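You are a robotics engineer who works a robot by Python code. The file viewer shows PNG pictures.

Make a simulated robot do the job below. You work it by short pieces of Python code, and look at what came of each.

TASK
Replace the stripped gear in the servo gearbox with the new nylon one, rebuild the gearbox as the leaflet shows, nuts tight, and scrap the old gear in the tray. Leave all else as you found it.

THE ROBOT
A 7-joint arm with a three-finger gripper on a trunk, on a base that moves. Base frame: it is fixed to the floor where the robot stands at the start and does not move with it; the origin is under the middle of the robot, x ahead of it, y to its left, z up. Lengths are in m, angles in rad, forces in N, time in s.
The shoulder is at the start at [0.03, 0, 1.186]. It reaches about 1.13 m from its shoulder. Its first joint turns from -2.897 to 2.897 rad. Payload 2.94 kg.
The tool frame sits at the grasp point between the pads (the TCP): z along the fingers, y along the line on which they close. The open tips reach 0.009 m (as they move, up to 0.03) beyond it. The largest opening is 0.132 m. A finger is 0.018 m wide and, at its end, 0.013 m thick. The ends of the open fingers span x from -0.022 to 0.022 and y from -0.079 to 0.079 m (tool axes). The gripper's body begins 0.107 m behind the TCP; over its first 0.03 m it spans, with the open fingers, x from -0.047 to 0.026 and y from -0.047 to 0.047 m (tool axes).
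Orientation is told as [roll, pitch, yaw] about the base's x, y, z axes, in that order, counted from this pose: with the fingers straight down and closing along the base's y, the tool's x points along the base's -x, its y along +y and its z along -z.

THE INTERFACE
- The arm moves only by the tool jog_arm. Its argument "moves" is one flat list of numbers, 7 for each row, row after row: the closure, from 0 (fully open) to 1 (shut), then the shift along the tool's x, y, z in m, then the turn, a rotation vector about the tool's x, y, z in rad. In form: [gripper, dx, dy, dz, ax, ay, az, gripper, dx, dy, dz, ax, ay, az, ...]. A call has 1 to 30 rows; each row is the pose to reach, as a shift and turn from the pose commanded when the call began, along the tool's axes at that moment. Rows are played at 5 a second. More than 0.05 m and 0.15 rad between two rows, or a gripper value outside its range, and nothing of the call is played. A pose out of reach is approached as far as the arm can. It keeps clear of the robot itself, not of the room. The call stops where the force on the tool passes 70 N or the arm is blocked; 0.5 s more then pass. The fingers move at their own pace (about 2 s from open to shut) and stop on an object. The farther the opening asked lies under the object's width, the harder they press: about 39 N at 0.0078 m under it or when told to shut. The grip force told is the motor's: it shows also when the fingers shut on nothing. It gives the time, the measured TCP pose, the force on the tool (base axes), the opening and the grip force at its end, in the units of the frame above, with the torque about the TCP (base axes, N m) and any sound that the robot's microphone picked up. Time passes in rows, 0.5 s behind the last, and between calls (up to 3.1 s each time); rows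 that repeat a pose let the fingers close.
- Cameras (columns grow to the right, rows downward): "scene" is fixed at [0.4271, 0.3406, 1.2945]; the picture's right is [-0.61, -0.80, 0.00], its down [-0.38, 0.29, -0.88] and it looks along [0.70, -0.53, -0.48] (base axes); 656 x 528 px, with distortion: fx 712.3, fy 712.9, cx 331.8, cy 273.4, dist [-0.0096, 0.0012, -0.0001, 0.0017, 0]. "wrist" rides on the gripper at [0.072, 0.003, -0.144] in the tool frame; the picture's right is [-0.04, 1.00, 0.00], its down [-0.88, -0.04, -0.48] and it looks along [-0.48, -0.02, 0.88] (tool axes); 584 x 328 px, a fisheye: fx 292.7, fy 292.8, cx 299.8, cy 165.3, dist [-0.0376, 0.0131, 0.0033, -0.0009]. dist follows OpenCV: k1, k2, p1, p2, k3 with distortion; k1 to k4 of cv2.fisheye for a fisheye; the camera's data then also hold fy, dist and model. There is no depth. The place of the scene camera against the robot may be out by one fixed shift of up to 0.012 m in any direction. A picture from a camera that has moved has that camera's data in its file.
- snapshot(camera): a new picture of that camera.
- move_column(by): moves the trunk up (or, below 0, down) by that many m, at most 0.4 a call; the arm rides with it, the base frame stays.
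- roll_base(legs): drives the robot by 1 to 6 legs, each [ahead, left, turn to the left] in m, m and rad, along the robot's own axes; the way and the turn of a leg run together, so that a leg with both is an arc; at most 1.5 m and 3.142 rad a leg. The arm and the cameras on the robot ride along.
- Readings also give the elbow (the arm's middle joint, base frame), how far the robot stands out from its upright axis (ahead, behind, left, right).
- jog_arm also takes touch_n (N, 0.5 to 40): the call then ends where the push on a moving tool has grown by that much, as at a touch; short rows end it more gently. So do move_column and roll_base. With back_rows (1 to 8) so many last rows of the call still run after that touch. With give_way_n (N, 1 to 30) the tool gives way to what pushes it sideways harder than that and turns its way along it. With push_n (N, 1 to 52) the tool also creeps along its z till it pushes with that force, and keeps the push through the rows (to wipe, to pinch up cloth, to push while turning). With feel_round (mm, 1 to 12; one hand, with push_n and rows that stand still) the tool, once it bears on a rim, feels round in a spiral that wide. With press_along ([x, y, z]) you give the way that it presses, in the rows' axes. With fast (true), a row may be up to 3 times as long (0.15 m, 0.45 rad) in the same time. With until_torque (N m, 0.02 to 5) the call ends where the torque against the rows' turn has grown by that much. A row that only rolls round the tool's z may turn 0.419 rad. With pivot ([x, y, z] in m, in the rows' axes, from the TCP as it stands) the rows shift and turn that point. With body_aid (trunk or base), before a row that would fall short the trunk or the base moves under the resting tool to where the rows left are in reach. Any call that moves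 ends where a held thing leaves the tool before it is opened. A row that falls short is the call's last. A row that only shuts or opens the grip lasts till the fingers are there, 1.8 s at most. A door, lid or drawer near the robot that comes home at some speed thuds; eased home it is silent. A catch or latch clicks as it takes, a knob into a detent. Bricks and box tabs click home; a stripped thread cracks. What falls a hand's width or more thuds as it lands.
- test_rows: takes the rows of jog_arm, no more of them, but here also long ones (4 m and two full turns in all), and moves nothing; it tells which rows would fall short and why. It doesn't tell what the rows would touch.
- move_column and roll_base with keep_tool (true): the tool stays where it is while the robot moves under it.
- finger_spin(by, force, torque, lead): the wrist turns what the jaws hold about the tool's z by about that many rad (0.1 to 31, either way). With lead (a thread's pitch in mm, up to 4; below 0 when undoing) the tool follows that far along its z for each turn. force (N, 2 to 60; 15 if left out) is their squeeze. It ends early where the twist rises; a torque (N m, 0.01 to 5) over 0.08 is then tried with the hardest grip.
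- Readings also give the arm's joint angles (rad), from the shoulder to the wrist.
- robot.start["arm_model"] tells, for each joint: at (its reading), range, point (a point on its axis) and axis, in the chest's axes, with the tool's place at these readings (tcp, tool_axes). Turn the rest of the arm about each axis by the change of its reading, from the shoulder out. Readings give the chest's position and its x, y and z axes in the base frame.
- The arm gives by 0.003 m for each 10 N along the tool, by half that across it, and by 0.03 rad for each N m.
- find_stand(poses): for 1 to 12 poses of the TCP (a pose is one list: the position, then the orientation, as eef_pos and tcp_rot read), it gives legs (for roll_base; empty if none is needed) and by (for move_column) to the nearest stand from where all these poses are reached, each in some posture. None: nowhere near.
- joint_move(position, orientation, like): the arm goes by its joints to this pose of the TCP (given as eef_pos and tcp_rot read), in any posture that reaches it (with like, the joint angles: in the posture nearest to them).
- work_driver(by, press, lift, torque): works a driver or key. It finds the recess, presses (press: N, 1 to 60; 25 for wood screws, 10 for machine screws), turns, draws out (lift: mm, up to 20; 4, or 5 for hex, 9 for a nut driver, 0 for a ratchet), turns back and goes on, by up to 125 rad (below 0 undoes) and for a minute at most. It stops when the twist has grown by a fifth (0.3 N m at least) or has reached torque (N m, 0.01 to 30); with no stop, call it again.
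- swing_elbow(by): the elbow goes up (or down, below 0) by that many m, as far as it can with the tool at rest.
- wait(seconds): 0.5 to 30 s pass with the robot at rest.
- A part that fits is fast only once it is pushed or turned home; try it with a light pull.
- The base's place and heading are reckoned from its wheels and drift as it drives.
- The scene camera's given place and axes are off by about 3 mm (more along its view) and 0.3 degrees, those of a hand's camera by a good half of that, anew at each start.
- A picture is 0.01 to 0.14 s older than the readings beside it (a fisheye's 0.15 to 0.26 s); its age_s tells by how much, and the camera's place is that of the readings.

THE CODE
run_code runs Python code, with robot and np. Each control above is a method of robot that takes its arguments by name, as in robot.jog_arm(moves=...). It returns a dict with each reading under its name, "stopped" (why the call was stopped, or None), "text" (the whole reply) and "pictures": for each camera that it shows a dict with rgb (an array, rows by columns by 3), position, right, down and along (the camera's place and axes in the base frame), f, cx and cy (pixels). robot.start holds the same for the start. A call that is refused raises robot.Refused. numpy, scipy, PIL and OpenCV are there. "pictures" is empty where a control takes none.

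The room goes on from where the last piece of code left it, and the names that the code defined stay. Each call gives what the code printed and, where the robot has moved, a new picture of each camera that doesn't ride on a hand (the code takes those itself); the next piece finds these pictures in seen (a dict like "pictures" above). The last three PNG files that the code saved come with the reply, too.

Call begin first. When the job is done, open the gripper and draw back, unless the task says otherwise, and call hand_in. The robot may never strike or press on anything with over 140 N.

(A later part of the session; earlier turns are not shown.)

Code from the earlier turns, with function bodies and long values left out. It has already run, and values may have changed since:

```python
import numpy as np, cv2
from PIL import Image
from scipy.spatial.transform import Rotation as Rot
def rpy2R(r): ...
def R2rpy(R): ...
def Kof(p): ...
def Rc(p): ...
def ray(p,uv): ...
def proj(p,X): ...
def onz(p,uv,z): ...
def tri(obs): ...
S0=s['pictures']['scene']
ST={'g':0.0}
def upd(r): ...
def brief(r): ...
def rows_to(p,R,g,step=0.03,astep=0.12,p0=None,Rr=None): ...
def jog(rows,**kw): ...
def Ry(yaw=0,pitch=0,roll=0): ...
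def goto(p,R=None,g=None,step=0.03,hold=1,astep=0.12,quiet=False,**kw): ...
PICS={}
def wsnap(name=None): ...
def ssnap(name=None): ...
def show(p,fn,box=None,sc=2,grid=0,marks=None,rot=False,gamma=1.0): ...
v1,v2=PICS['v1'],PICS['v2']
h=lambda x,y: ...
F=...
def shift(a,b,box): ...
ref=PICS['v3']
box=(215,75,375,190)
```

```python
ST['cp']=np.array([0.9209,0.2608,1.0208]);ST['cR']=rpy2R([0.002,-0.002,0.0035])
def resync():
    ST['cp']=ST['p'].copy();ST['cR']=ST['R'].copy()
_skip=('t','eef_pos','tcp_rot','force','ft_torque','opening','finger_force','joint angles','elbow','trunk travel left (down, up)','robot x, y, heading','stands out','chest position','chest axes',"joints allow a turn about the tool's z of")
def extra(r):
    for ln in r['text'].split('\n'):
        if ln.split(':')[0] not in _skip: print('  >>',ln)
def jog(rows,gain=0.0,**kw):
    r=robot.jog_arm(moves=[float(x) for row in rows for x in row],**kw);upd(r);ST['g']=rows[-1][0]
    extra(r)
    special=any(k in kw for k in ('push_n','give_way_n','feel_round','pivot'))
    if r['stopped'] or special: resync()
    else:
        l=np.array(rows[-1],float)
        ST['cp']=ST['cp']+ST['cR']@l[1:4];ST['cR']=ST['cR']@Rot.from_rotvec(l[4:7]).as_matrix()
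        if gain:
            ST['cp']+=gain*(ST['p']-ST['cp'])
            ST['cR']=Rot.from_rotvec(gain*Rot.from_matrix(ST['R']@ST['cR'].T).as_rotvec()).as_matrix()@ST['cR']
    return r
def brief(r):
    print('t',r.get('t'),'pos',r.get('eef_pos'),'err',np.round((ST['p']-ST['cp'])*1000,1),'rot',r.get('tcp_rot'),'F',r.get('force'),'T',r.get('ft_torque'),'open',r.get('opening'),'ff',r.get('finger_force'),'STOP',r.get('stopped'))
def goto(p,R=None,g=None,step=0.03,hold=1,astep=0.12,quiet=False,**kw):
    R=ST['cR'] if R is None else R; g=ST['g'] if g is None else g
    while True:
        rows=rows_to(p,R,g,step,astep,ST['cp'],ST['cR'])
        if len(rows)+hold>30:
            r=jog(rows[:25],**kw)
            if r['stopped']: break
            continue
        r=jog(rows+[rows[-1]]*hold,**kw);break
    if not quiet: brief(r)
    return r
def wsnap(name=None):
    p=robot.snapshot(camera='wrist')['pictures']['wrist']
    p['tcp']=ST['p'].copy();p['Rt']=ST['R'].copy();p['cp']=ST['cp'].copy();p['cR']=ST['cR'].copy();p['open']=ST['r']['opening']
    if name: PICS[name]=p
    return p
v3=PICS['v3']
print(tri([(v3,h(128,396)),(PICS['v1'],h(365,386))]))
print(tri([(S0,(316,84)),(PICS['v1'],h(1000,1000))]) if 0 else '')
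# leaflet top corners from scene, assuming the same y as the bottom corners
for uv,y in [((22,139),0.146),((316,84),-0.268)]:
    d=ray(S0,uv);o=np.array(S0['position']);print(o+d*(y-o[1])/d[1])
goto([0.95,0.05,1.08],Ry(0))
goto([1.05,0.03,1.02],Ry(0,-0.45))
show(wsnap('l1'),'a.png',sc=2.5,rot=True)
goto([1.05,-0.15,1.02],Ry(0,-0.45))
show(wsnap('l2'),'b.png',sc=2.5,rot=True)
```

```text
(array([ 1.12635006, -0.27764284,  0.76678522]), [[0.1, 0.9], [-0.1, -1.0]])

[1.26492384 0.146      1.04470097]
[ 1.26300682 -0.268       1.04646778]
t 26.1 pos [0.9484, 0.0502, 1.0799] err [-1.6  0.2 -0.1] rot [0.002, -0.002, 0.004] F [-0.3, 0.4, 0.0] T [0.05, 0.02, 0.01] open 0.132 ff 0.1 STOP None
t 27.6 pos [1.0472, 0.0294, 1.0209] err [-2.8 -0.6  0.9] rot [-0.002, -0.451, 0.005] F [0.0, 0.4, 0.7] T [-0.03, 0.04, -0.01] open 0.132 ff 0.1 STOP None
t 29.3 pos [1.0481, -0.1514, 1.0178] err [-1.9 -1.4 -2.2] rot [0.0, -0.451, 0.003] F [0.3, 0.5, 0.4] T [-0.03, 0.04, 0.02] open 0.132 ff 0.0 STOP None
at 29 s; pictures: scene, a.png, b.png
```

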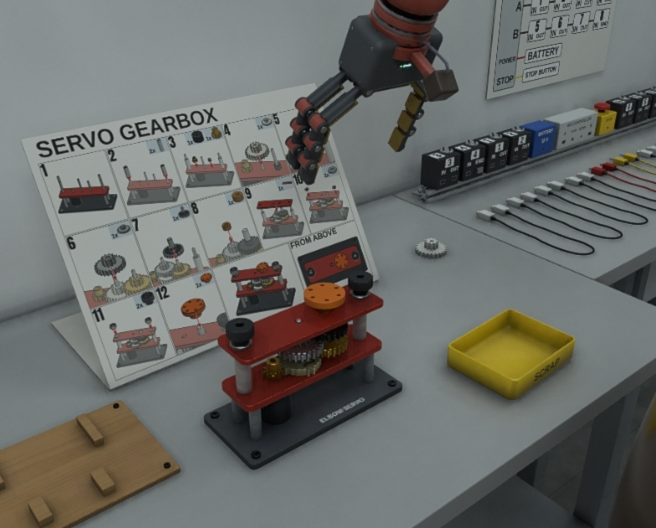

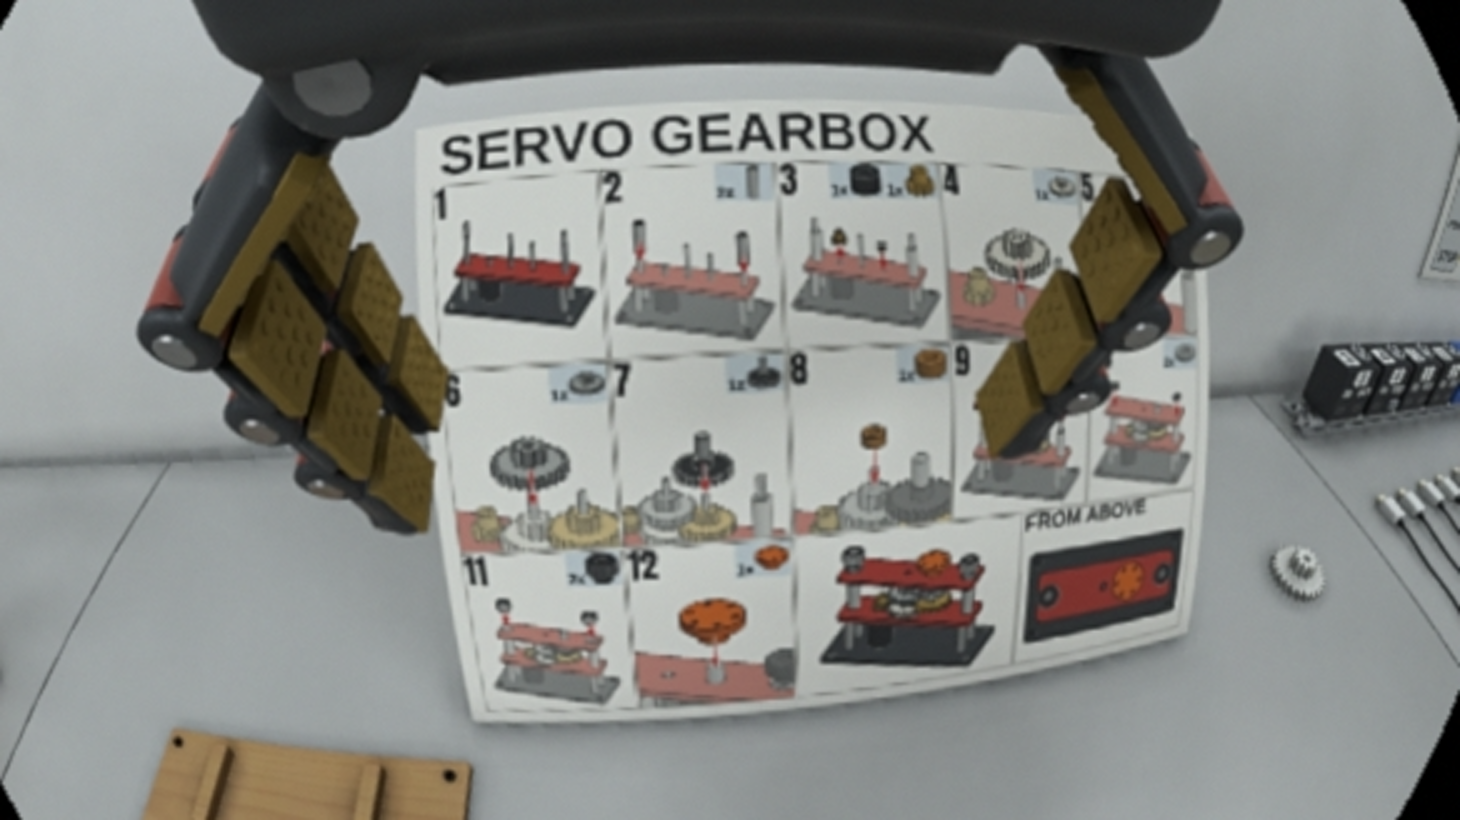

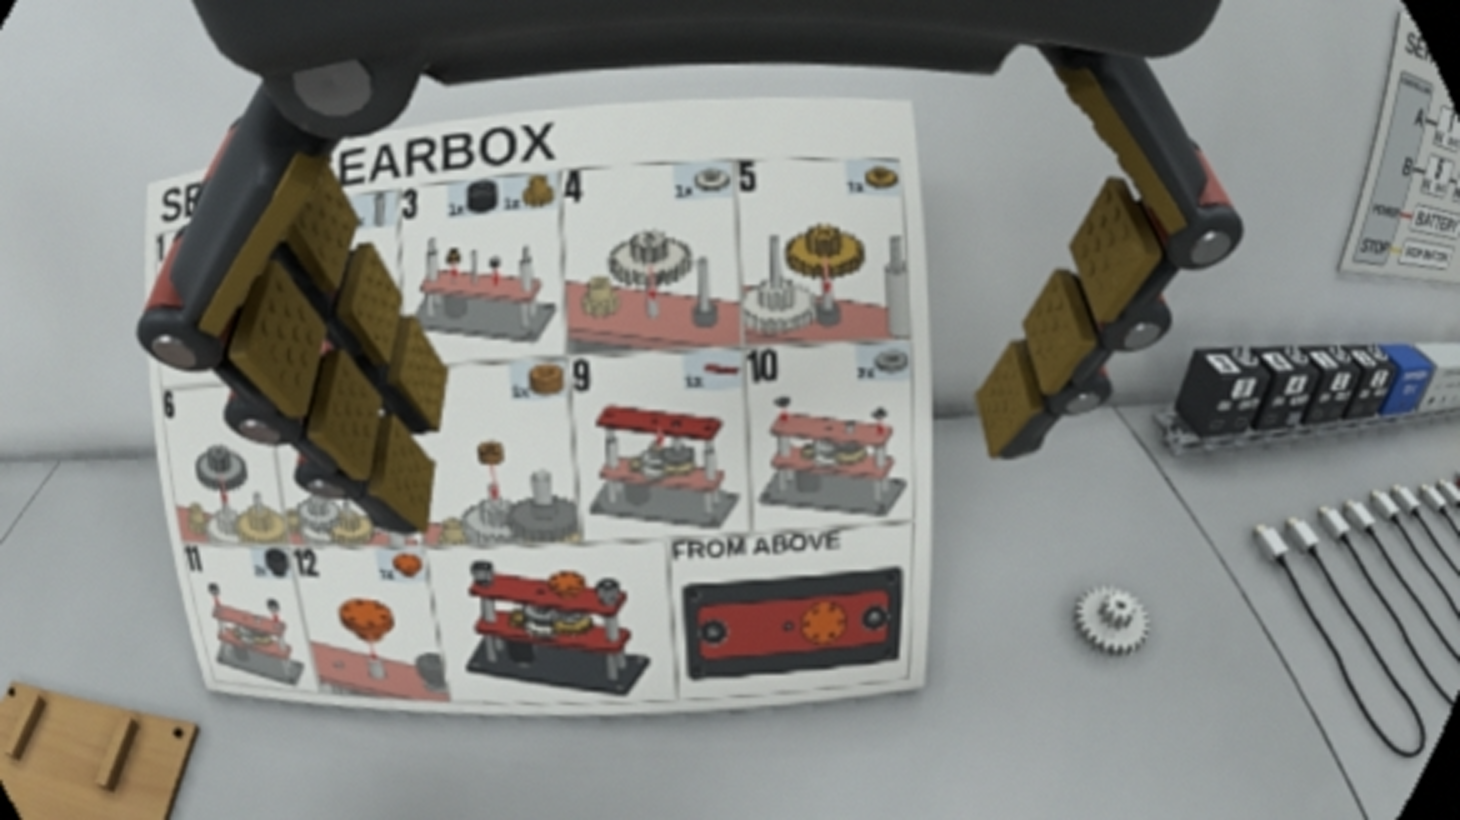

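```python
goto([1.125,-0.02,0.93],Ry(0,-0.55))
show(wsnap('l3'),'a.png',box=(150,40,450,320),sc=4.5,rot=True)
goto([1.14,-0.15,0.96],Ry(0,-0.55))
show(wsnap('l4'),'b.png',box=(150,40,450,320),sc=4.5,rot=True)
goto([1.05,-0.05,1.05],Ry(0,-0.45))
goto([0.87,-0.01,1.02],Ry(0,-0.45))
print(robot.test_rows(moves=[float(x) for x in rows_to([0.865,-0.01,0.88],Ry(0,-0.75),0,1,3)[0]])['text'])
```

```text
t 31.2 pos [1.1228, -0.0182, 0.9314] err [-2.2  1.8  1.4] rot [-0.001, -0.548, -0.003] F [-0.9, 0.1, -0.3] T [-0.04, 0.02, 0.01] open 0.132 ff 0.1 STOP None
t 32.8 pos [1.1391, -0.15, 0.9607] err [-0.9  0.   0.7] rot [0.001, -0.551, -0.002] F [0.5, -0.5, -0.6] T [-0.02, 0.0, 0.02] open 0.132 ff 0.0 STOP None
t 34.7 pos [1.0505, -0.0514, 1.0497] err [ 0.5 -1.4 -0.3] rot [0.003, -0.45, -0.001] F [0.4, -1.4, -0.4] T [-0.01, 0.0, 0.0] open 0.132 ff 0.0 STOP None
t 36.8 pos [0.87, -0.012, 1.0195] err [ 0.  -2.  -0.5] rot [0.003, -0.45, -0.001] F [-0.3, 0.0, -0.4] T [0.01, 0.01, 0.02] open 0.132 ff 0.1 STOP None
every row is in reach
at 37 s; pictures: scene, a.png, b.png
```

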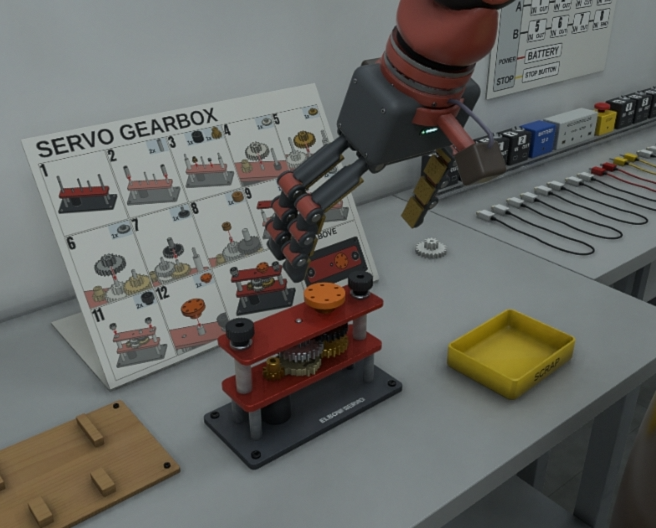

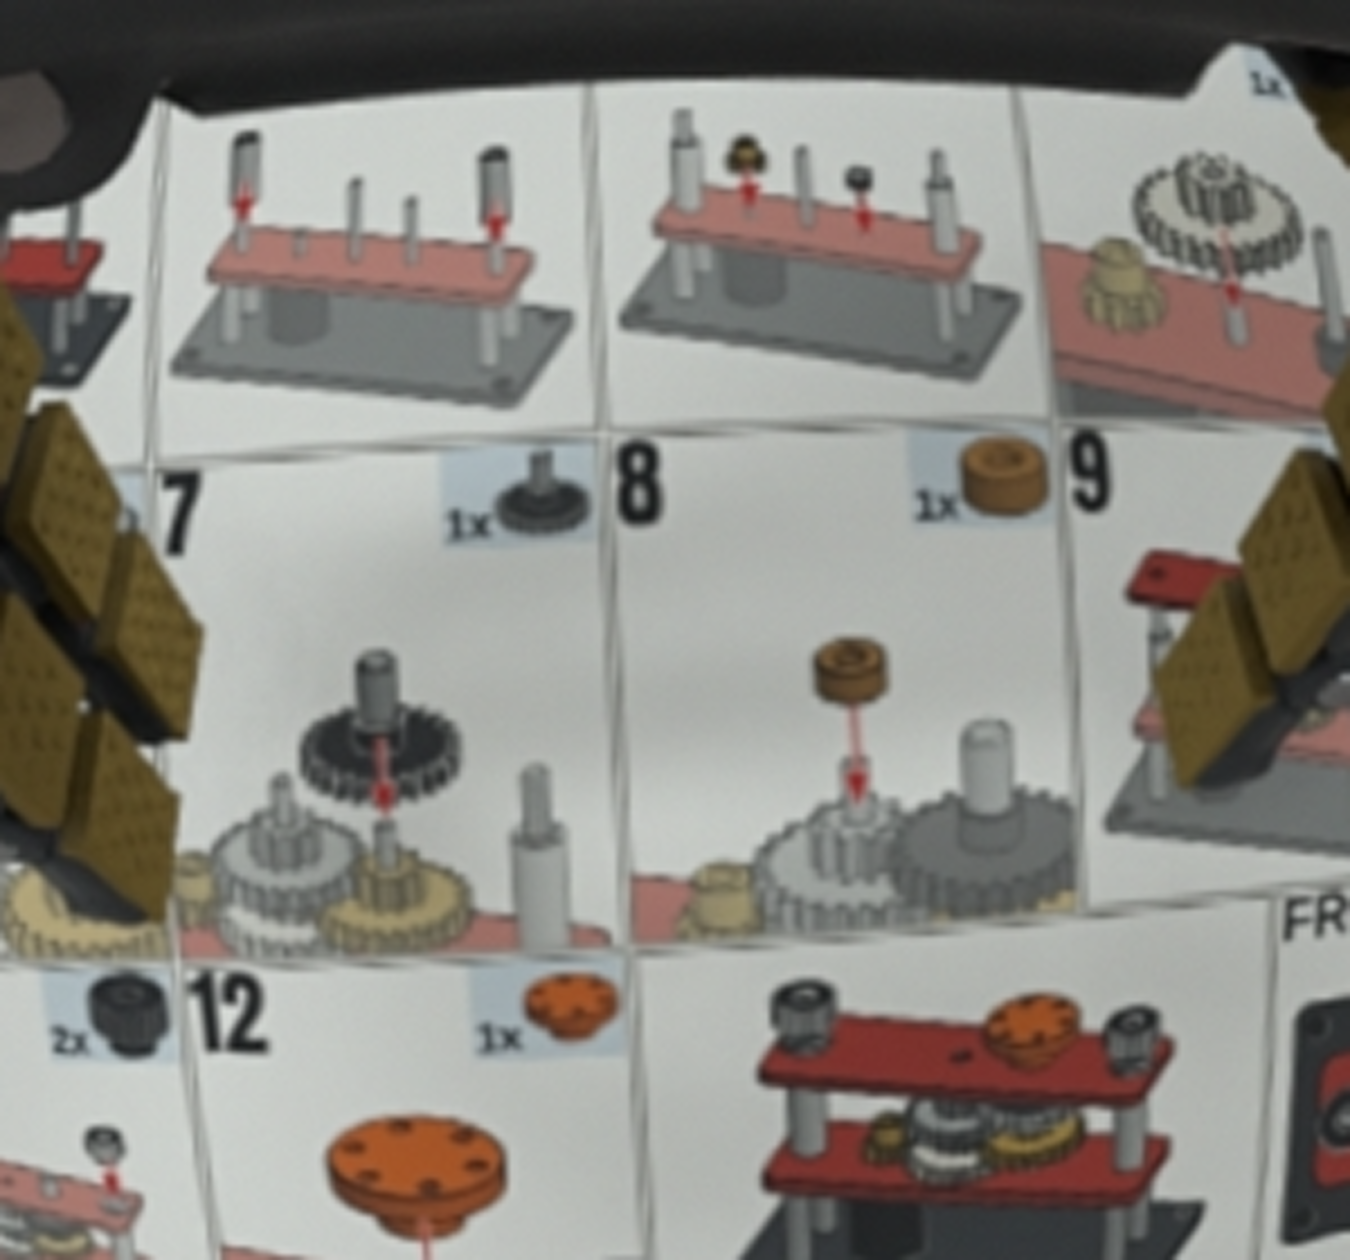

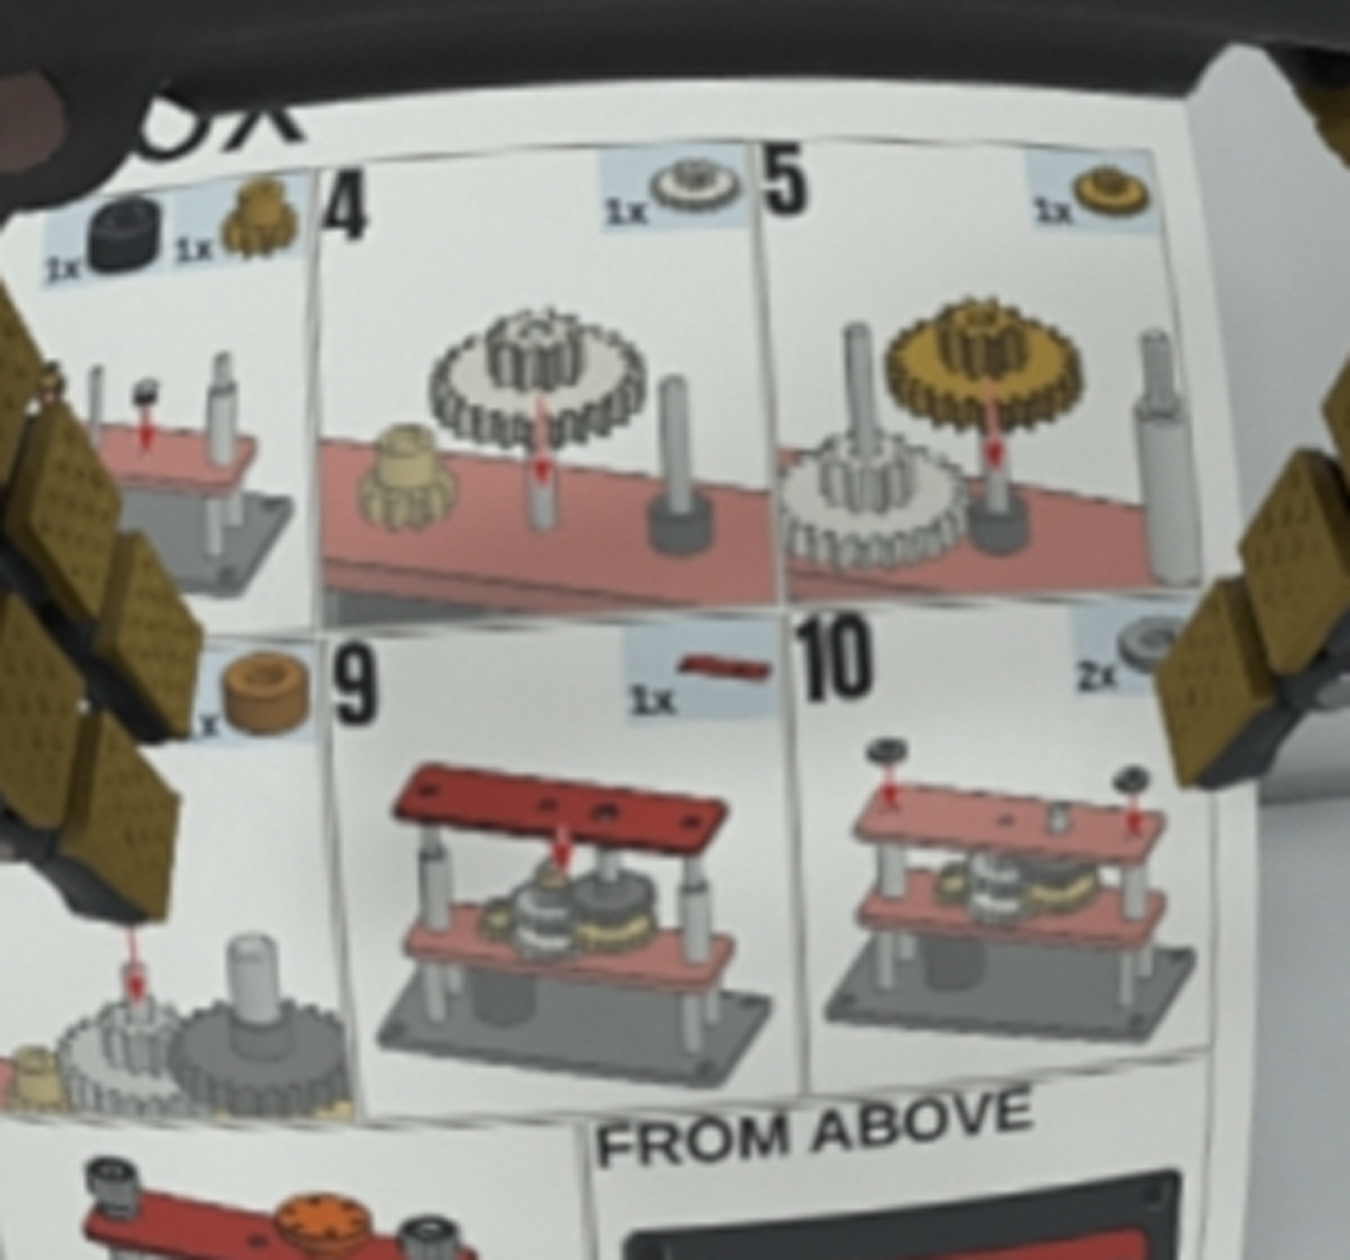

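```python
goto([0.85,-0.01,0.96],Ry(0,-0.75))
goto([0.865,-0.01,0.875],Ry(0,-0.85))
show(wsnap('s1'),'a.png',box=(150,40,450,280),sc=5,rot=True,gamma=0.7)
goto([0.85,-0.01,0.96],Ry(0,-0.75))
goto([0.90,-0.01,0.975],Ry(0,-0.5))
show(wsnap('s2'),'b.png',box=(150,0,450,240),sc=5,rot=True,gamma=0.7)
```

```text
t 38.1 pos [0.8498, -0.0109, 0.9619] err [-0.2 -0.9  1.9] rot [0.003, -0.753, -0.003] F [0.4, 0.3, -0.7] T [0.01, 0.02, 0.02] open 0.132 ff 0.1 STOP None
t 39.5 pos [0.865, -0.011, 0.8757] err [ 0.  -1.   0.7] rot [0.005, -0.855, -0.002] F [0.3, 0.5, 0.2] T [-0.02, 0.02, 0.0] open 0.132 ff 0.1 STOP None
t 40.6 pos [0.8499, -0.0116, 0.9598] err [-0.1 -1.6 -0.2] rot [-0.001, -0.748, 0.003] F [-0.1, 0.0, -0.2] T [0.0, 0.02, 0.0] open 0.132 ff 0.0 STOP None
t 42.0 pos [0.8998, -0.0133, 0.9754] err [-0.2 -3.3  0.4] rot [-0.001, -0.502, -0.001] F [0.4, 0.7, -0.3] T [0.01, -0.04, -0.03] open 0.132 ff 0.0 STOP None
at 42 s; pictures: scene, a.png, b.png
```

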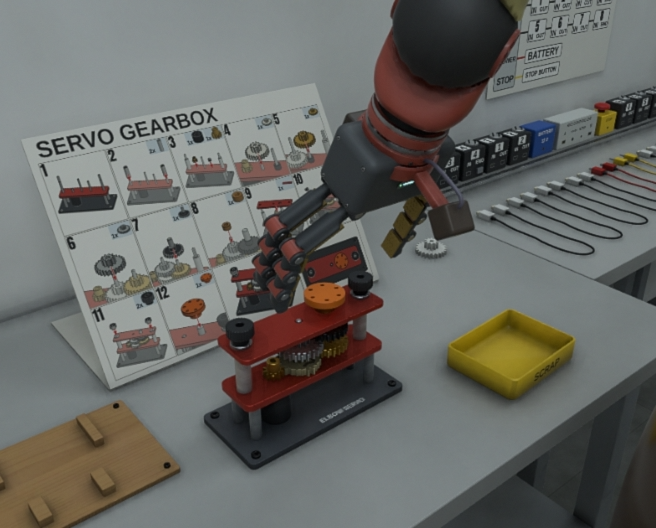

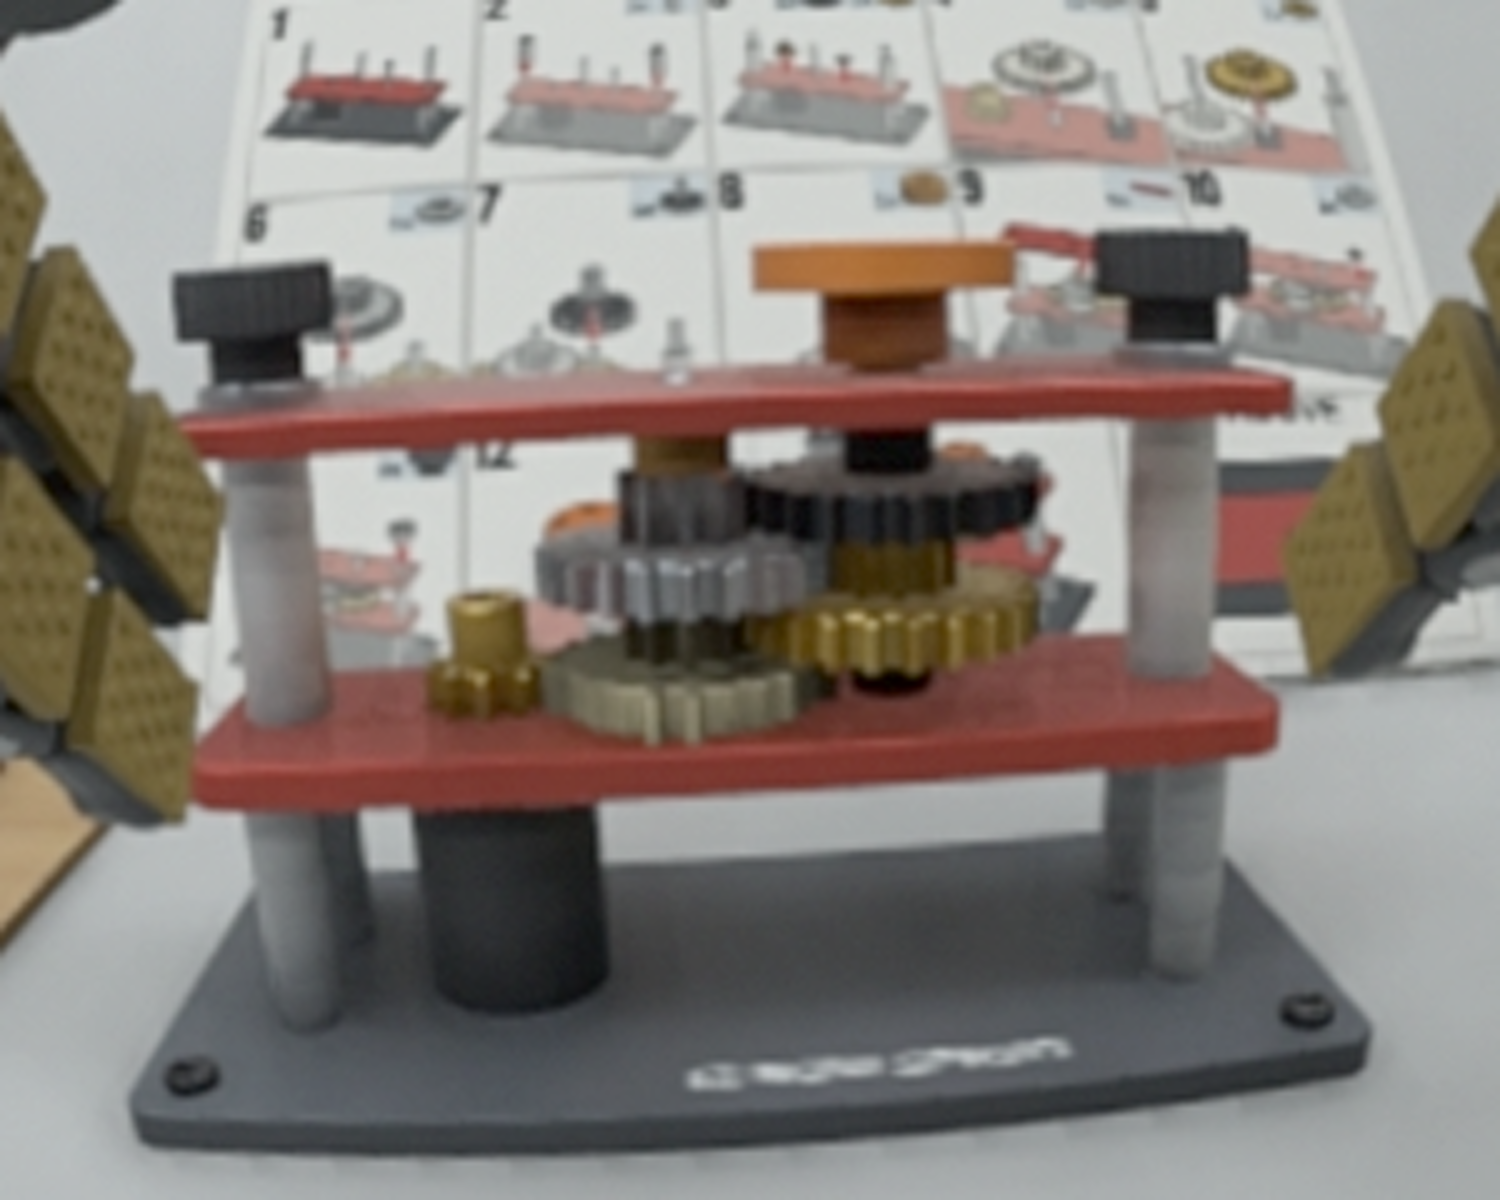

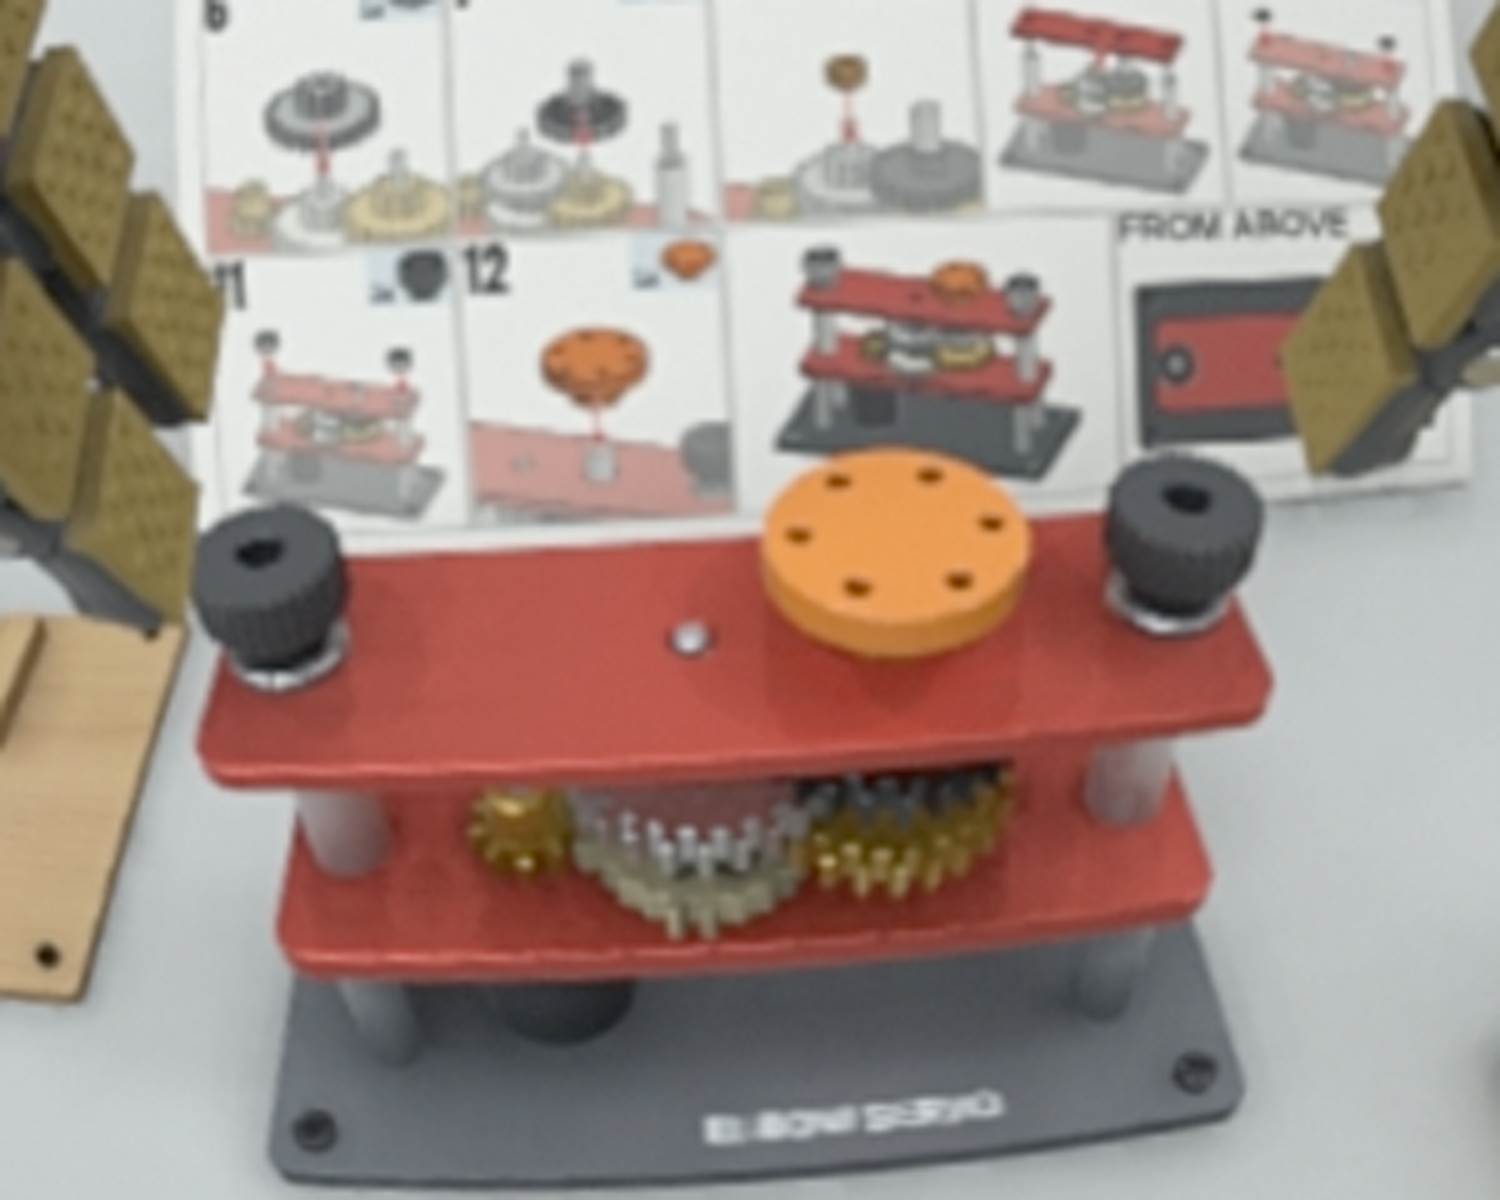

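```python
s1=PICS['s1']
def unrot(X,Y,box,sc): return (box[2]-(X+0.5)/sc-0.5, box[3]-(Y+0.5)/sc-0.5)
def onx(p,uv,x):
    d=ray(p,uv);o=np.array(p['position']);return o+d*(x-o[0])/d[0]
b=(150,40,450,280)
for nm,X,Y in [('nutL tl',174,274),('nutL tr',332,262),('nutL bl',178,338),('nutL neck l',210,345),('neck r',302,345),('neck bot',212,385),('washer l',198,398),('washer r',322,392),('washer bot',198,411),
 ('horn tl',753,246),('horn tr',1015,241),('horn bl',753,290),('hub l',824,300),('hub r',947,300),('hub bot',824,362),('nutR tl',1096,233),('nutR tr',1250,231),('nutR bl',1097,291),('pin top',678,374),
 ('bush l',634,455),('bush r',727,455),('pinion6 tl',620,476),('pinion6 bl',620,548),('g6 l top',535,548),('g6 l bot',537,590),('g4 l top',540,662),('g4 l bot',542,708),('g7 r top',1042,472),('g7 r bot',1042,518),('g7 hub l',845,450),('g7 hub r',932,450),('g5 r top',1042,585),('g5 r bot',1040,632),('spacerR l',1130,500),('spacerR r',1217,500),('spacerR bot',1130,668),('motorpin top',487,600),('mp l',428,680),('mp r',545,680)]:
    print(nm,np.round(onx(s1,unrot(X,Y,b,5),0.942)*1000,1))
for nm,X,Y in [('top plate front top',680,402),('front bot',680,434),('low plate front top',680,757),('bot',680,798)]:
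    print(nm,np.round(onx(s1,unrot(X,Y,b,5),0.917)*1000,1))
print(s1['position'])
```

```text
nutL tl [942.   79.6 917.2]
nutL tr [942.   51.5 916.8]
nutL bl [942.   79.6 906.4]
nutL neck l [942.   73.8 904.8]
neck r [942.   57.5 903.5]
neck bot [942.  74. 898.]
washer l [942.   76.8 896. ]
washer r [942.   54.6 895.5]
washer bot [942.   77.  893.8]
horn tl [942.  -17.  915.3]
horn tr [942.  -59.4 915.2]
horn bl [942.  -16.8 908.2]
hub l [942.  -28.  906.2]
hub r [942.  -47.9 905.8]
hub bot [942.  -27.7 896.2]
nutR tl [942.  -73.1 916.5]
nutR tr [ 942.  -100.5  917.2]
nutR bl [942.  -73.1 906.9]
pin top [942.   -4.3 895.2]
bush l [942.    3.4 882.4]
bush r [942.  -11.6 881.8]
pinion6 tl [942.    5.9 879.1]
pinion6 bl [942.    6.5 867.2]
g6 l top [942.   20.5 867.8]
g6 l bot [942.   20.7 860.7]
g4 l top [942.   21.1 848.3]
g4 l bot [942.   21.3 840.2]
g7 r top [942.  -63.4 877.1]
g7 r bot [942.  -63.4 869.4]
g7 hub l [942.  -30.7 881.8]
g7 hub r [942.  -45.  881.3]
g5 r top [942.  -63.5 857.9]
g5 r bot [942.  -63.2 849.8]
spacerR l [942.  -78.8 871.9]
spacerR r [942.  -94.5 871.4]
spacerR bot [942.  -79.5 842.5]
motorpin top [942.   29.2 859.3]
mp l [942.   40.5 845.9]
mp r [942.   20.4 845.2]
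top plate front top [917.   -5.  893.3]
front bot [917.   -4.8 888.7]
low plate front top [917.   -2.5 839.6]
bot [917.   -2.1 832.9]
[ 0.7079 -0.0101  0.9152]
at 42 s; pictures: none, as the robot has not moved
```

```python
goto([0.92,-0.02,1.02],Ry(0))
CAL=[]
i=0
for p,yaw,pit in [((0.94,-0.02,0.98),0,0),((0.97,-0.02,0.98),0,0),((0.92,-0.04,0.985),0.6,0),((0.94,-0.02,0.98),1.2,0),((0.94,-0.0,0.98),1.57,0),((0.94,0.06,0.98),1.57,0),((0.94,-0.08,0.98),1.57,0),((0.94,-0.0,1.0),0.0,0),((0.94,-0.0,0.98),-0.7,0),((0.94,-0.02,0.98),-1.57,0),((0.94,0.06,0.98),-1.57,0),((0.94,-0.08,0.98),-1.57,0)]:
    r=goto(p,Ry(yaw,pit),hold=3);print(r['joint angles'])
    CAL.append(wsnap('c%d'%i));i+=1
def mosaic(ims,fn,cols=3):
    H=max(a.shape[0] for a in ims);W=max(a.shape[1] for a in ims)
    rows=(len(ims)+cols-1)//cols;M=np.zeros((rows*H,cols*W,3),np.uint8)
    for k,a in enumerate(ims): M[k//cols*H:k//cols*H+a.shape[0],k%cols*W:k%cols*W+a.shape[1]]=a
    Image.fromarray(M).save(fn)
mosaic([c['rgb'] for c in CAL],'a.png')
```

```text
t 44.0 pos [0.9184, -0.0188, 1.0204] err [-1.6  1.2  0.4] rot [0.0, -0.005, 0.001] F [-0.4, -0.5, 0.3] T [-0.03, -0.04, -0.03] open 0.132 ff 0.1 STOP None
  >> mean force: [0.54, 0.23, -0.57]
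t 45.2 pos [0.9402, -0.0194, 0.9781] err [ 0.2  0.6 -1.9] rot [0.0, -0.005, -0.001] F [0.8, -0.1, -0.2] T [-0.02, 0.0, -0.02] open 0.132 ff 0.0 STOP None
[-0.295, 0.293, 0.302, 1.95, -0.002, 0.588, 0.295]
  >> mean force: [0.32, -0.14, -0.18]
t 46.6 pos [0.9705, -0.0204, 0.9784] err [ 0.5 -0.4 -1.6] rot [0.0, -0.005, -0.001] F [0.5, -0.2, -0.5] T [0.01, -0.03, 0.01] open 0.132 ff 0.0 STOP None
[-0.278, 0.346, 0.288, 1.878, -0.002, 0.621, 0.276]
  >> mean force: [-0.37, -0.19, -0.51]
t 48.3 pos [0.9193, -0.0423, 0.9845] err [-0.7 -2.3 -0.5] rot [-0.001, -0.005, 0.601] F [-0.7, -0.1, 0.4] T [0.0, 0.01, 0.02] open 0.132 ff 0.1 STOP None
[-0.262, 0.23, 0.323, 2.009, 0.002, 0.569, -0.342]
  >> mean force: [-0.04, 0.25, 0.14]
t 50.0 pos [0.9397, -0.0208, 0.9792] err [-0.3 -0.8 -0.8] rot [-0.001, -0.004, 1.199] F [0.3, 0.4, -0.7] T [0.0, 0.04, 0.03] open 0.132 ff 0.1 STOP None
[-0.291, 0.281, 0.321, 1.939, 0.005, 0.593, -0.916]
  >> mean force: [0.02, 0.08, 0.12]
t 51.5 pos [0.9391, -0.002, 0.9798] err [-0.9 -2.  -0.2] rot [-0.002, -0.002, 1.569] F [0.8, 0.6, 0.2] T [-0.04, -0.02, 0.0] open 0.132 ff 0.0 STOP None
[-0.33, 0.29, 0.323, 1.922, 0.003, 0.6, -1.244]
  >> mean force: [0.22, 0.36, -0.23]
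t 52.8 pos [0.9403, 0.0603, 0.9802] err [0.3 0.3 0.2] rot [-0.002, -0.002, 1.569] F [0.5, -0.6, 0.3] T [0.01, 0.01, -0.01] open 0.132 ff 0.0 STOP None
[-0.44, 0.33, 0.312, 1.859, 0.002, 0.632, -1.133]
  >> mean force: [0.13, -0.42, -0.09]
t 54.5 pos [0.9391, -0.0818, 0.9792] err [-0.9 -1.8 -0.8] rot [-0.002, -0.002, 1.569] F [0.4, -0.3, -0.4] T [0.01, -0.02, -0.03] open 0.132 ff 0.0 STOP None
[-0.171, 0.241, 0.354, 1.963, 0.005, 0.578, -1.405]
  >> mean force: [-0.34, 0.06, 0.14]
t 58.0 pos [0.9384, -0.0002, 0.9996] err [-1.6 -0.2 -0.4] rot [-0.002, 0.0, 0.0] F [0.2, -0.2, -0.5] T [-0.01, -0.02, 0.03] open 0.132 ff 0.0 STOP None
[-0.332, 0.244, 0.34, 1.902, 0.0, 0.651, 0.33]
  >> mean force: [0.29, 0.03, -0.14]
t 59.9 pos [0.9409, -0.0017, 0.9801] err [ 0.9 -1.7  0.1] rot [-0.001, 0.002, -0.701] F [-0.8, 0.1, -0.7] T [-0.01, 0.01, 0.0] open 0.132 ff 0.1 STOP None
[-0.33, 0.276, 0.367, 1.894, 0.002, 0.602, 1.025]
  >> mean force: [-0.1, 0.01, 0.32]
t 62.2 pos [0.9392, -0.0208, 0.9808] err [-0.8 -0.8  0.8] rot [-0.001, 0.003, -1.573] F [0.9, -0.6, -0.3] T [0.0, 0.0, -0.02] open 0.132 ff 0.0 STOP None
[-0.293, 0.258, 0.38, 1.904, 0.005, 0.597, 1.861]
  >> mean force: [0.0, 0.2, 0.25]
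t 63.5 pos [0.94, 0.0596, 0.9786] err [ 0.  -0.4 -1.4] rot [0.002, 0.001, -1.57] F [0.2, 0.3, 0.5] T [0.01, -0.01, 0.01] open 0.132 ff 0.1 STOP None
[-0.44, 0.309, 0.368, 1.831, 0.0, 0.627, 2.011]
  >> mean force: [0.0, -0.56, -0.03]
t 65.4 pos [0.9396, -0.0823, 0.9791] err [-0.4 -2.3 -0.9] rot [0.0, 0.003, -1.57] F [-0.6, -0.1, -0.1] T [0.02, 0.03, -0.01] open 0.132 ff 0.0 STOP None
[-0.169, 0.222, 0.405, 1.93, 0.003, 0.578, 1.737]
at 65 s; pictures: scene, a.png
```

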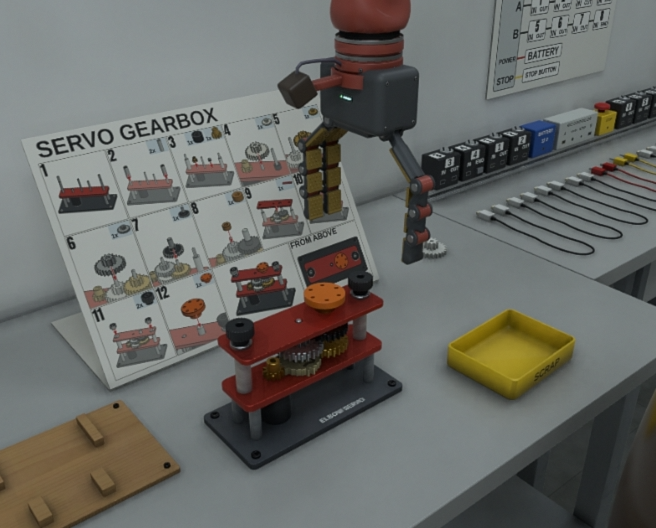

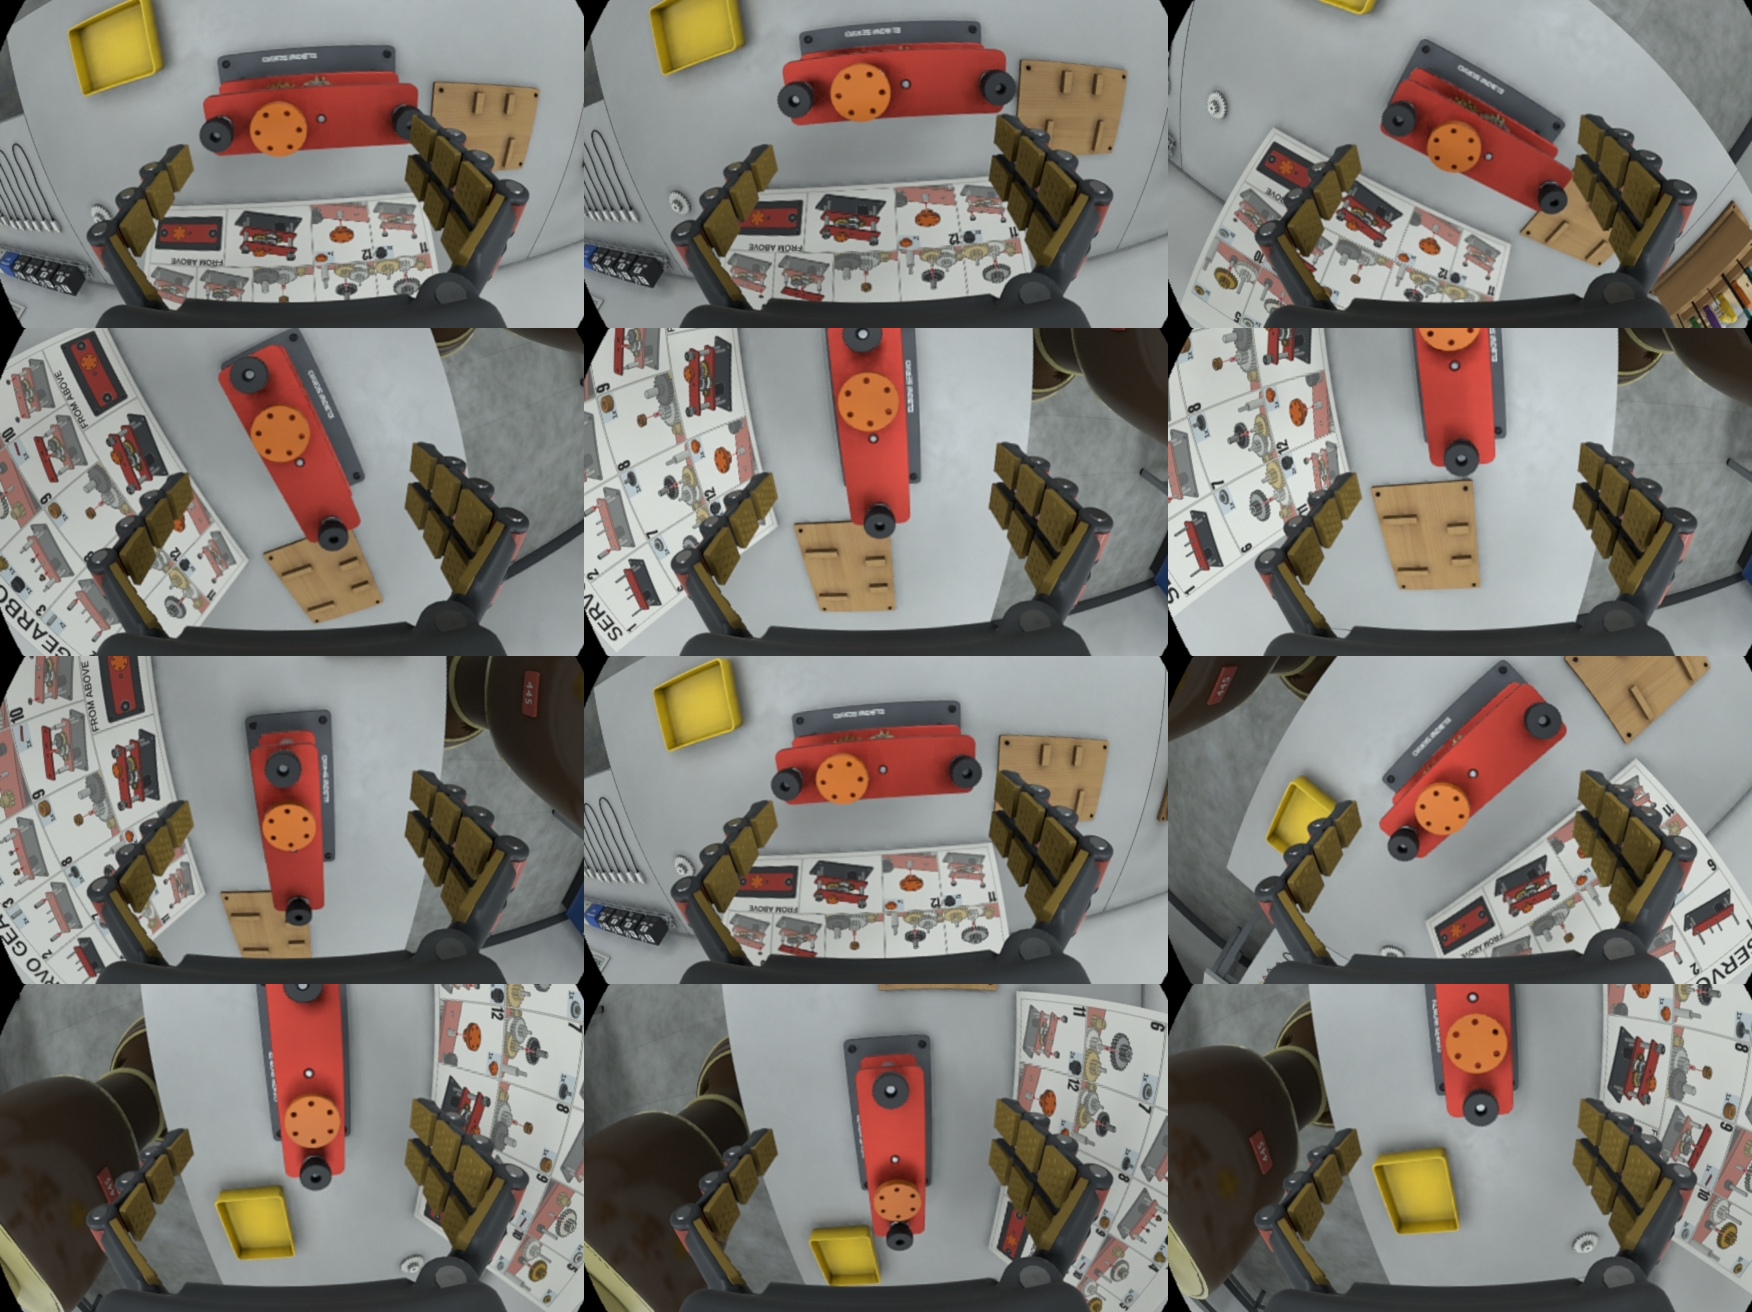

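```python
allw=[p for k,p in PICS.items() if p['model']=='fisheye']
HE_t=np.mean([p['Rt'].T@(np.array(p['position'])-p['tcp']) for p in allw],0)
HE_R=Rot.from_matrix([p['Rt'].T@Rc(p) for p in allw]).mean().as_matrix()
print(HE_t,HE_R.T, np.std([p['Rt'].T@(np.array(p['position'])-p['tcp']) for p in allw],0))
def ortho(p,c,half=0.02,res=0.0002,hy=None):
    # top-down view; image up = +x, image left = +y
    hy=half if hy is None else hy
    n=int(round(half/res));m=int(round(hy/res))
    xs=c[0]-np.arange(-n,n+1)*res;ys=c[1]-np.arange(-m,m+1)*res
    X,Y=np.meshgrid(xs,ys,indexing='ij');P=np.stack([X,Y,np.full_like(X,c[2])],-1)
    uv=proj(p,P.reshape(-1,3)).reshape(X.shape+(2,)).astype(np.float32)
    return cv2.remap(p['rgb'],uv[...,0],uv[...,1],cv2.INTER_CUBIC),P
ims=[ortho(c,[0.942,-0.012,0.916],0.035,0.0004,0.11)[0] for c in CAL]
mosaic(ims,'a.png',3)
ims=[ortho(c,[0.98,0.12,0.79],0.13,0.001,0.28)[0] for c in CAL]
mosaic(ims,'b.png',3)
```

```text
[ 0.07307822  0.00253527 -0.14367924] [[-4.27842957e-02  9.99084312e-01 -2.03510366e-04]
 [-8.78863942e-01 -3.77329114e-02 -4.75577962e-01]
 [-4.75150160e-01 -2.01684103e-02  8.79673553e-01]] [0.00110986 0.00113571 0.00068602]
at 65 s; pictures: a.png, b.png
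```

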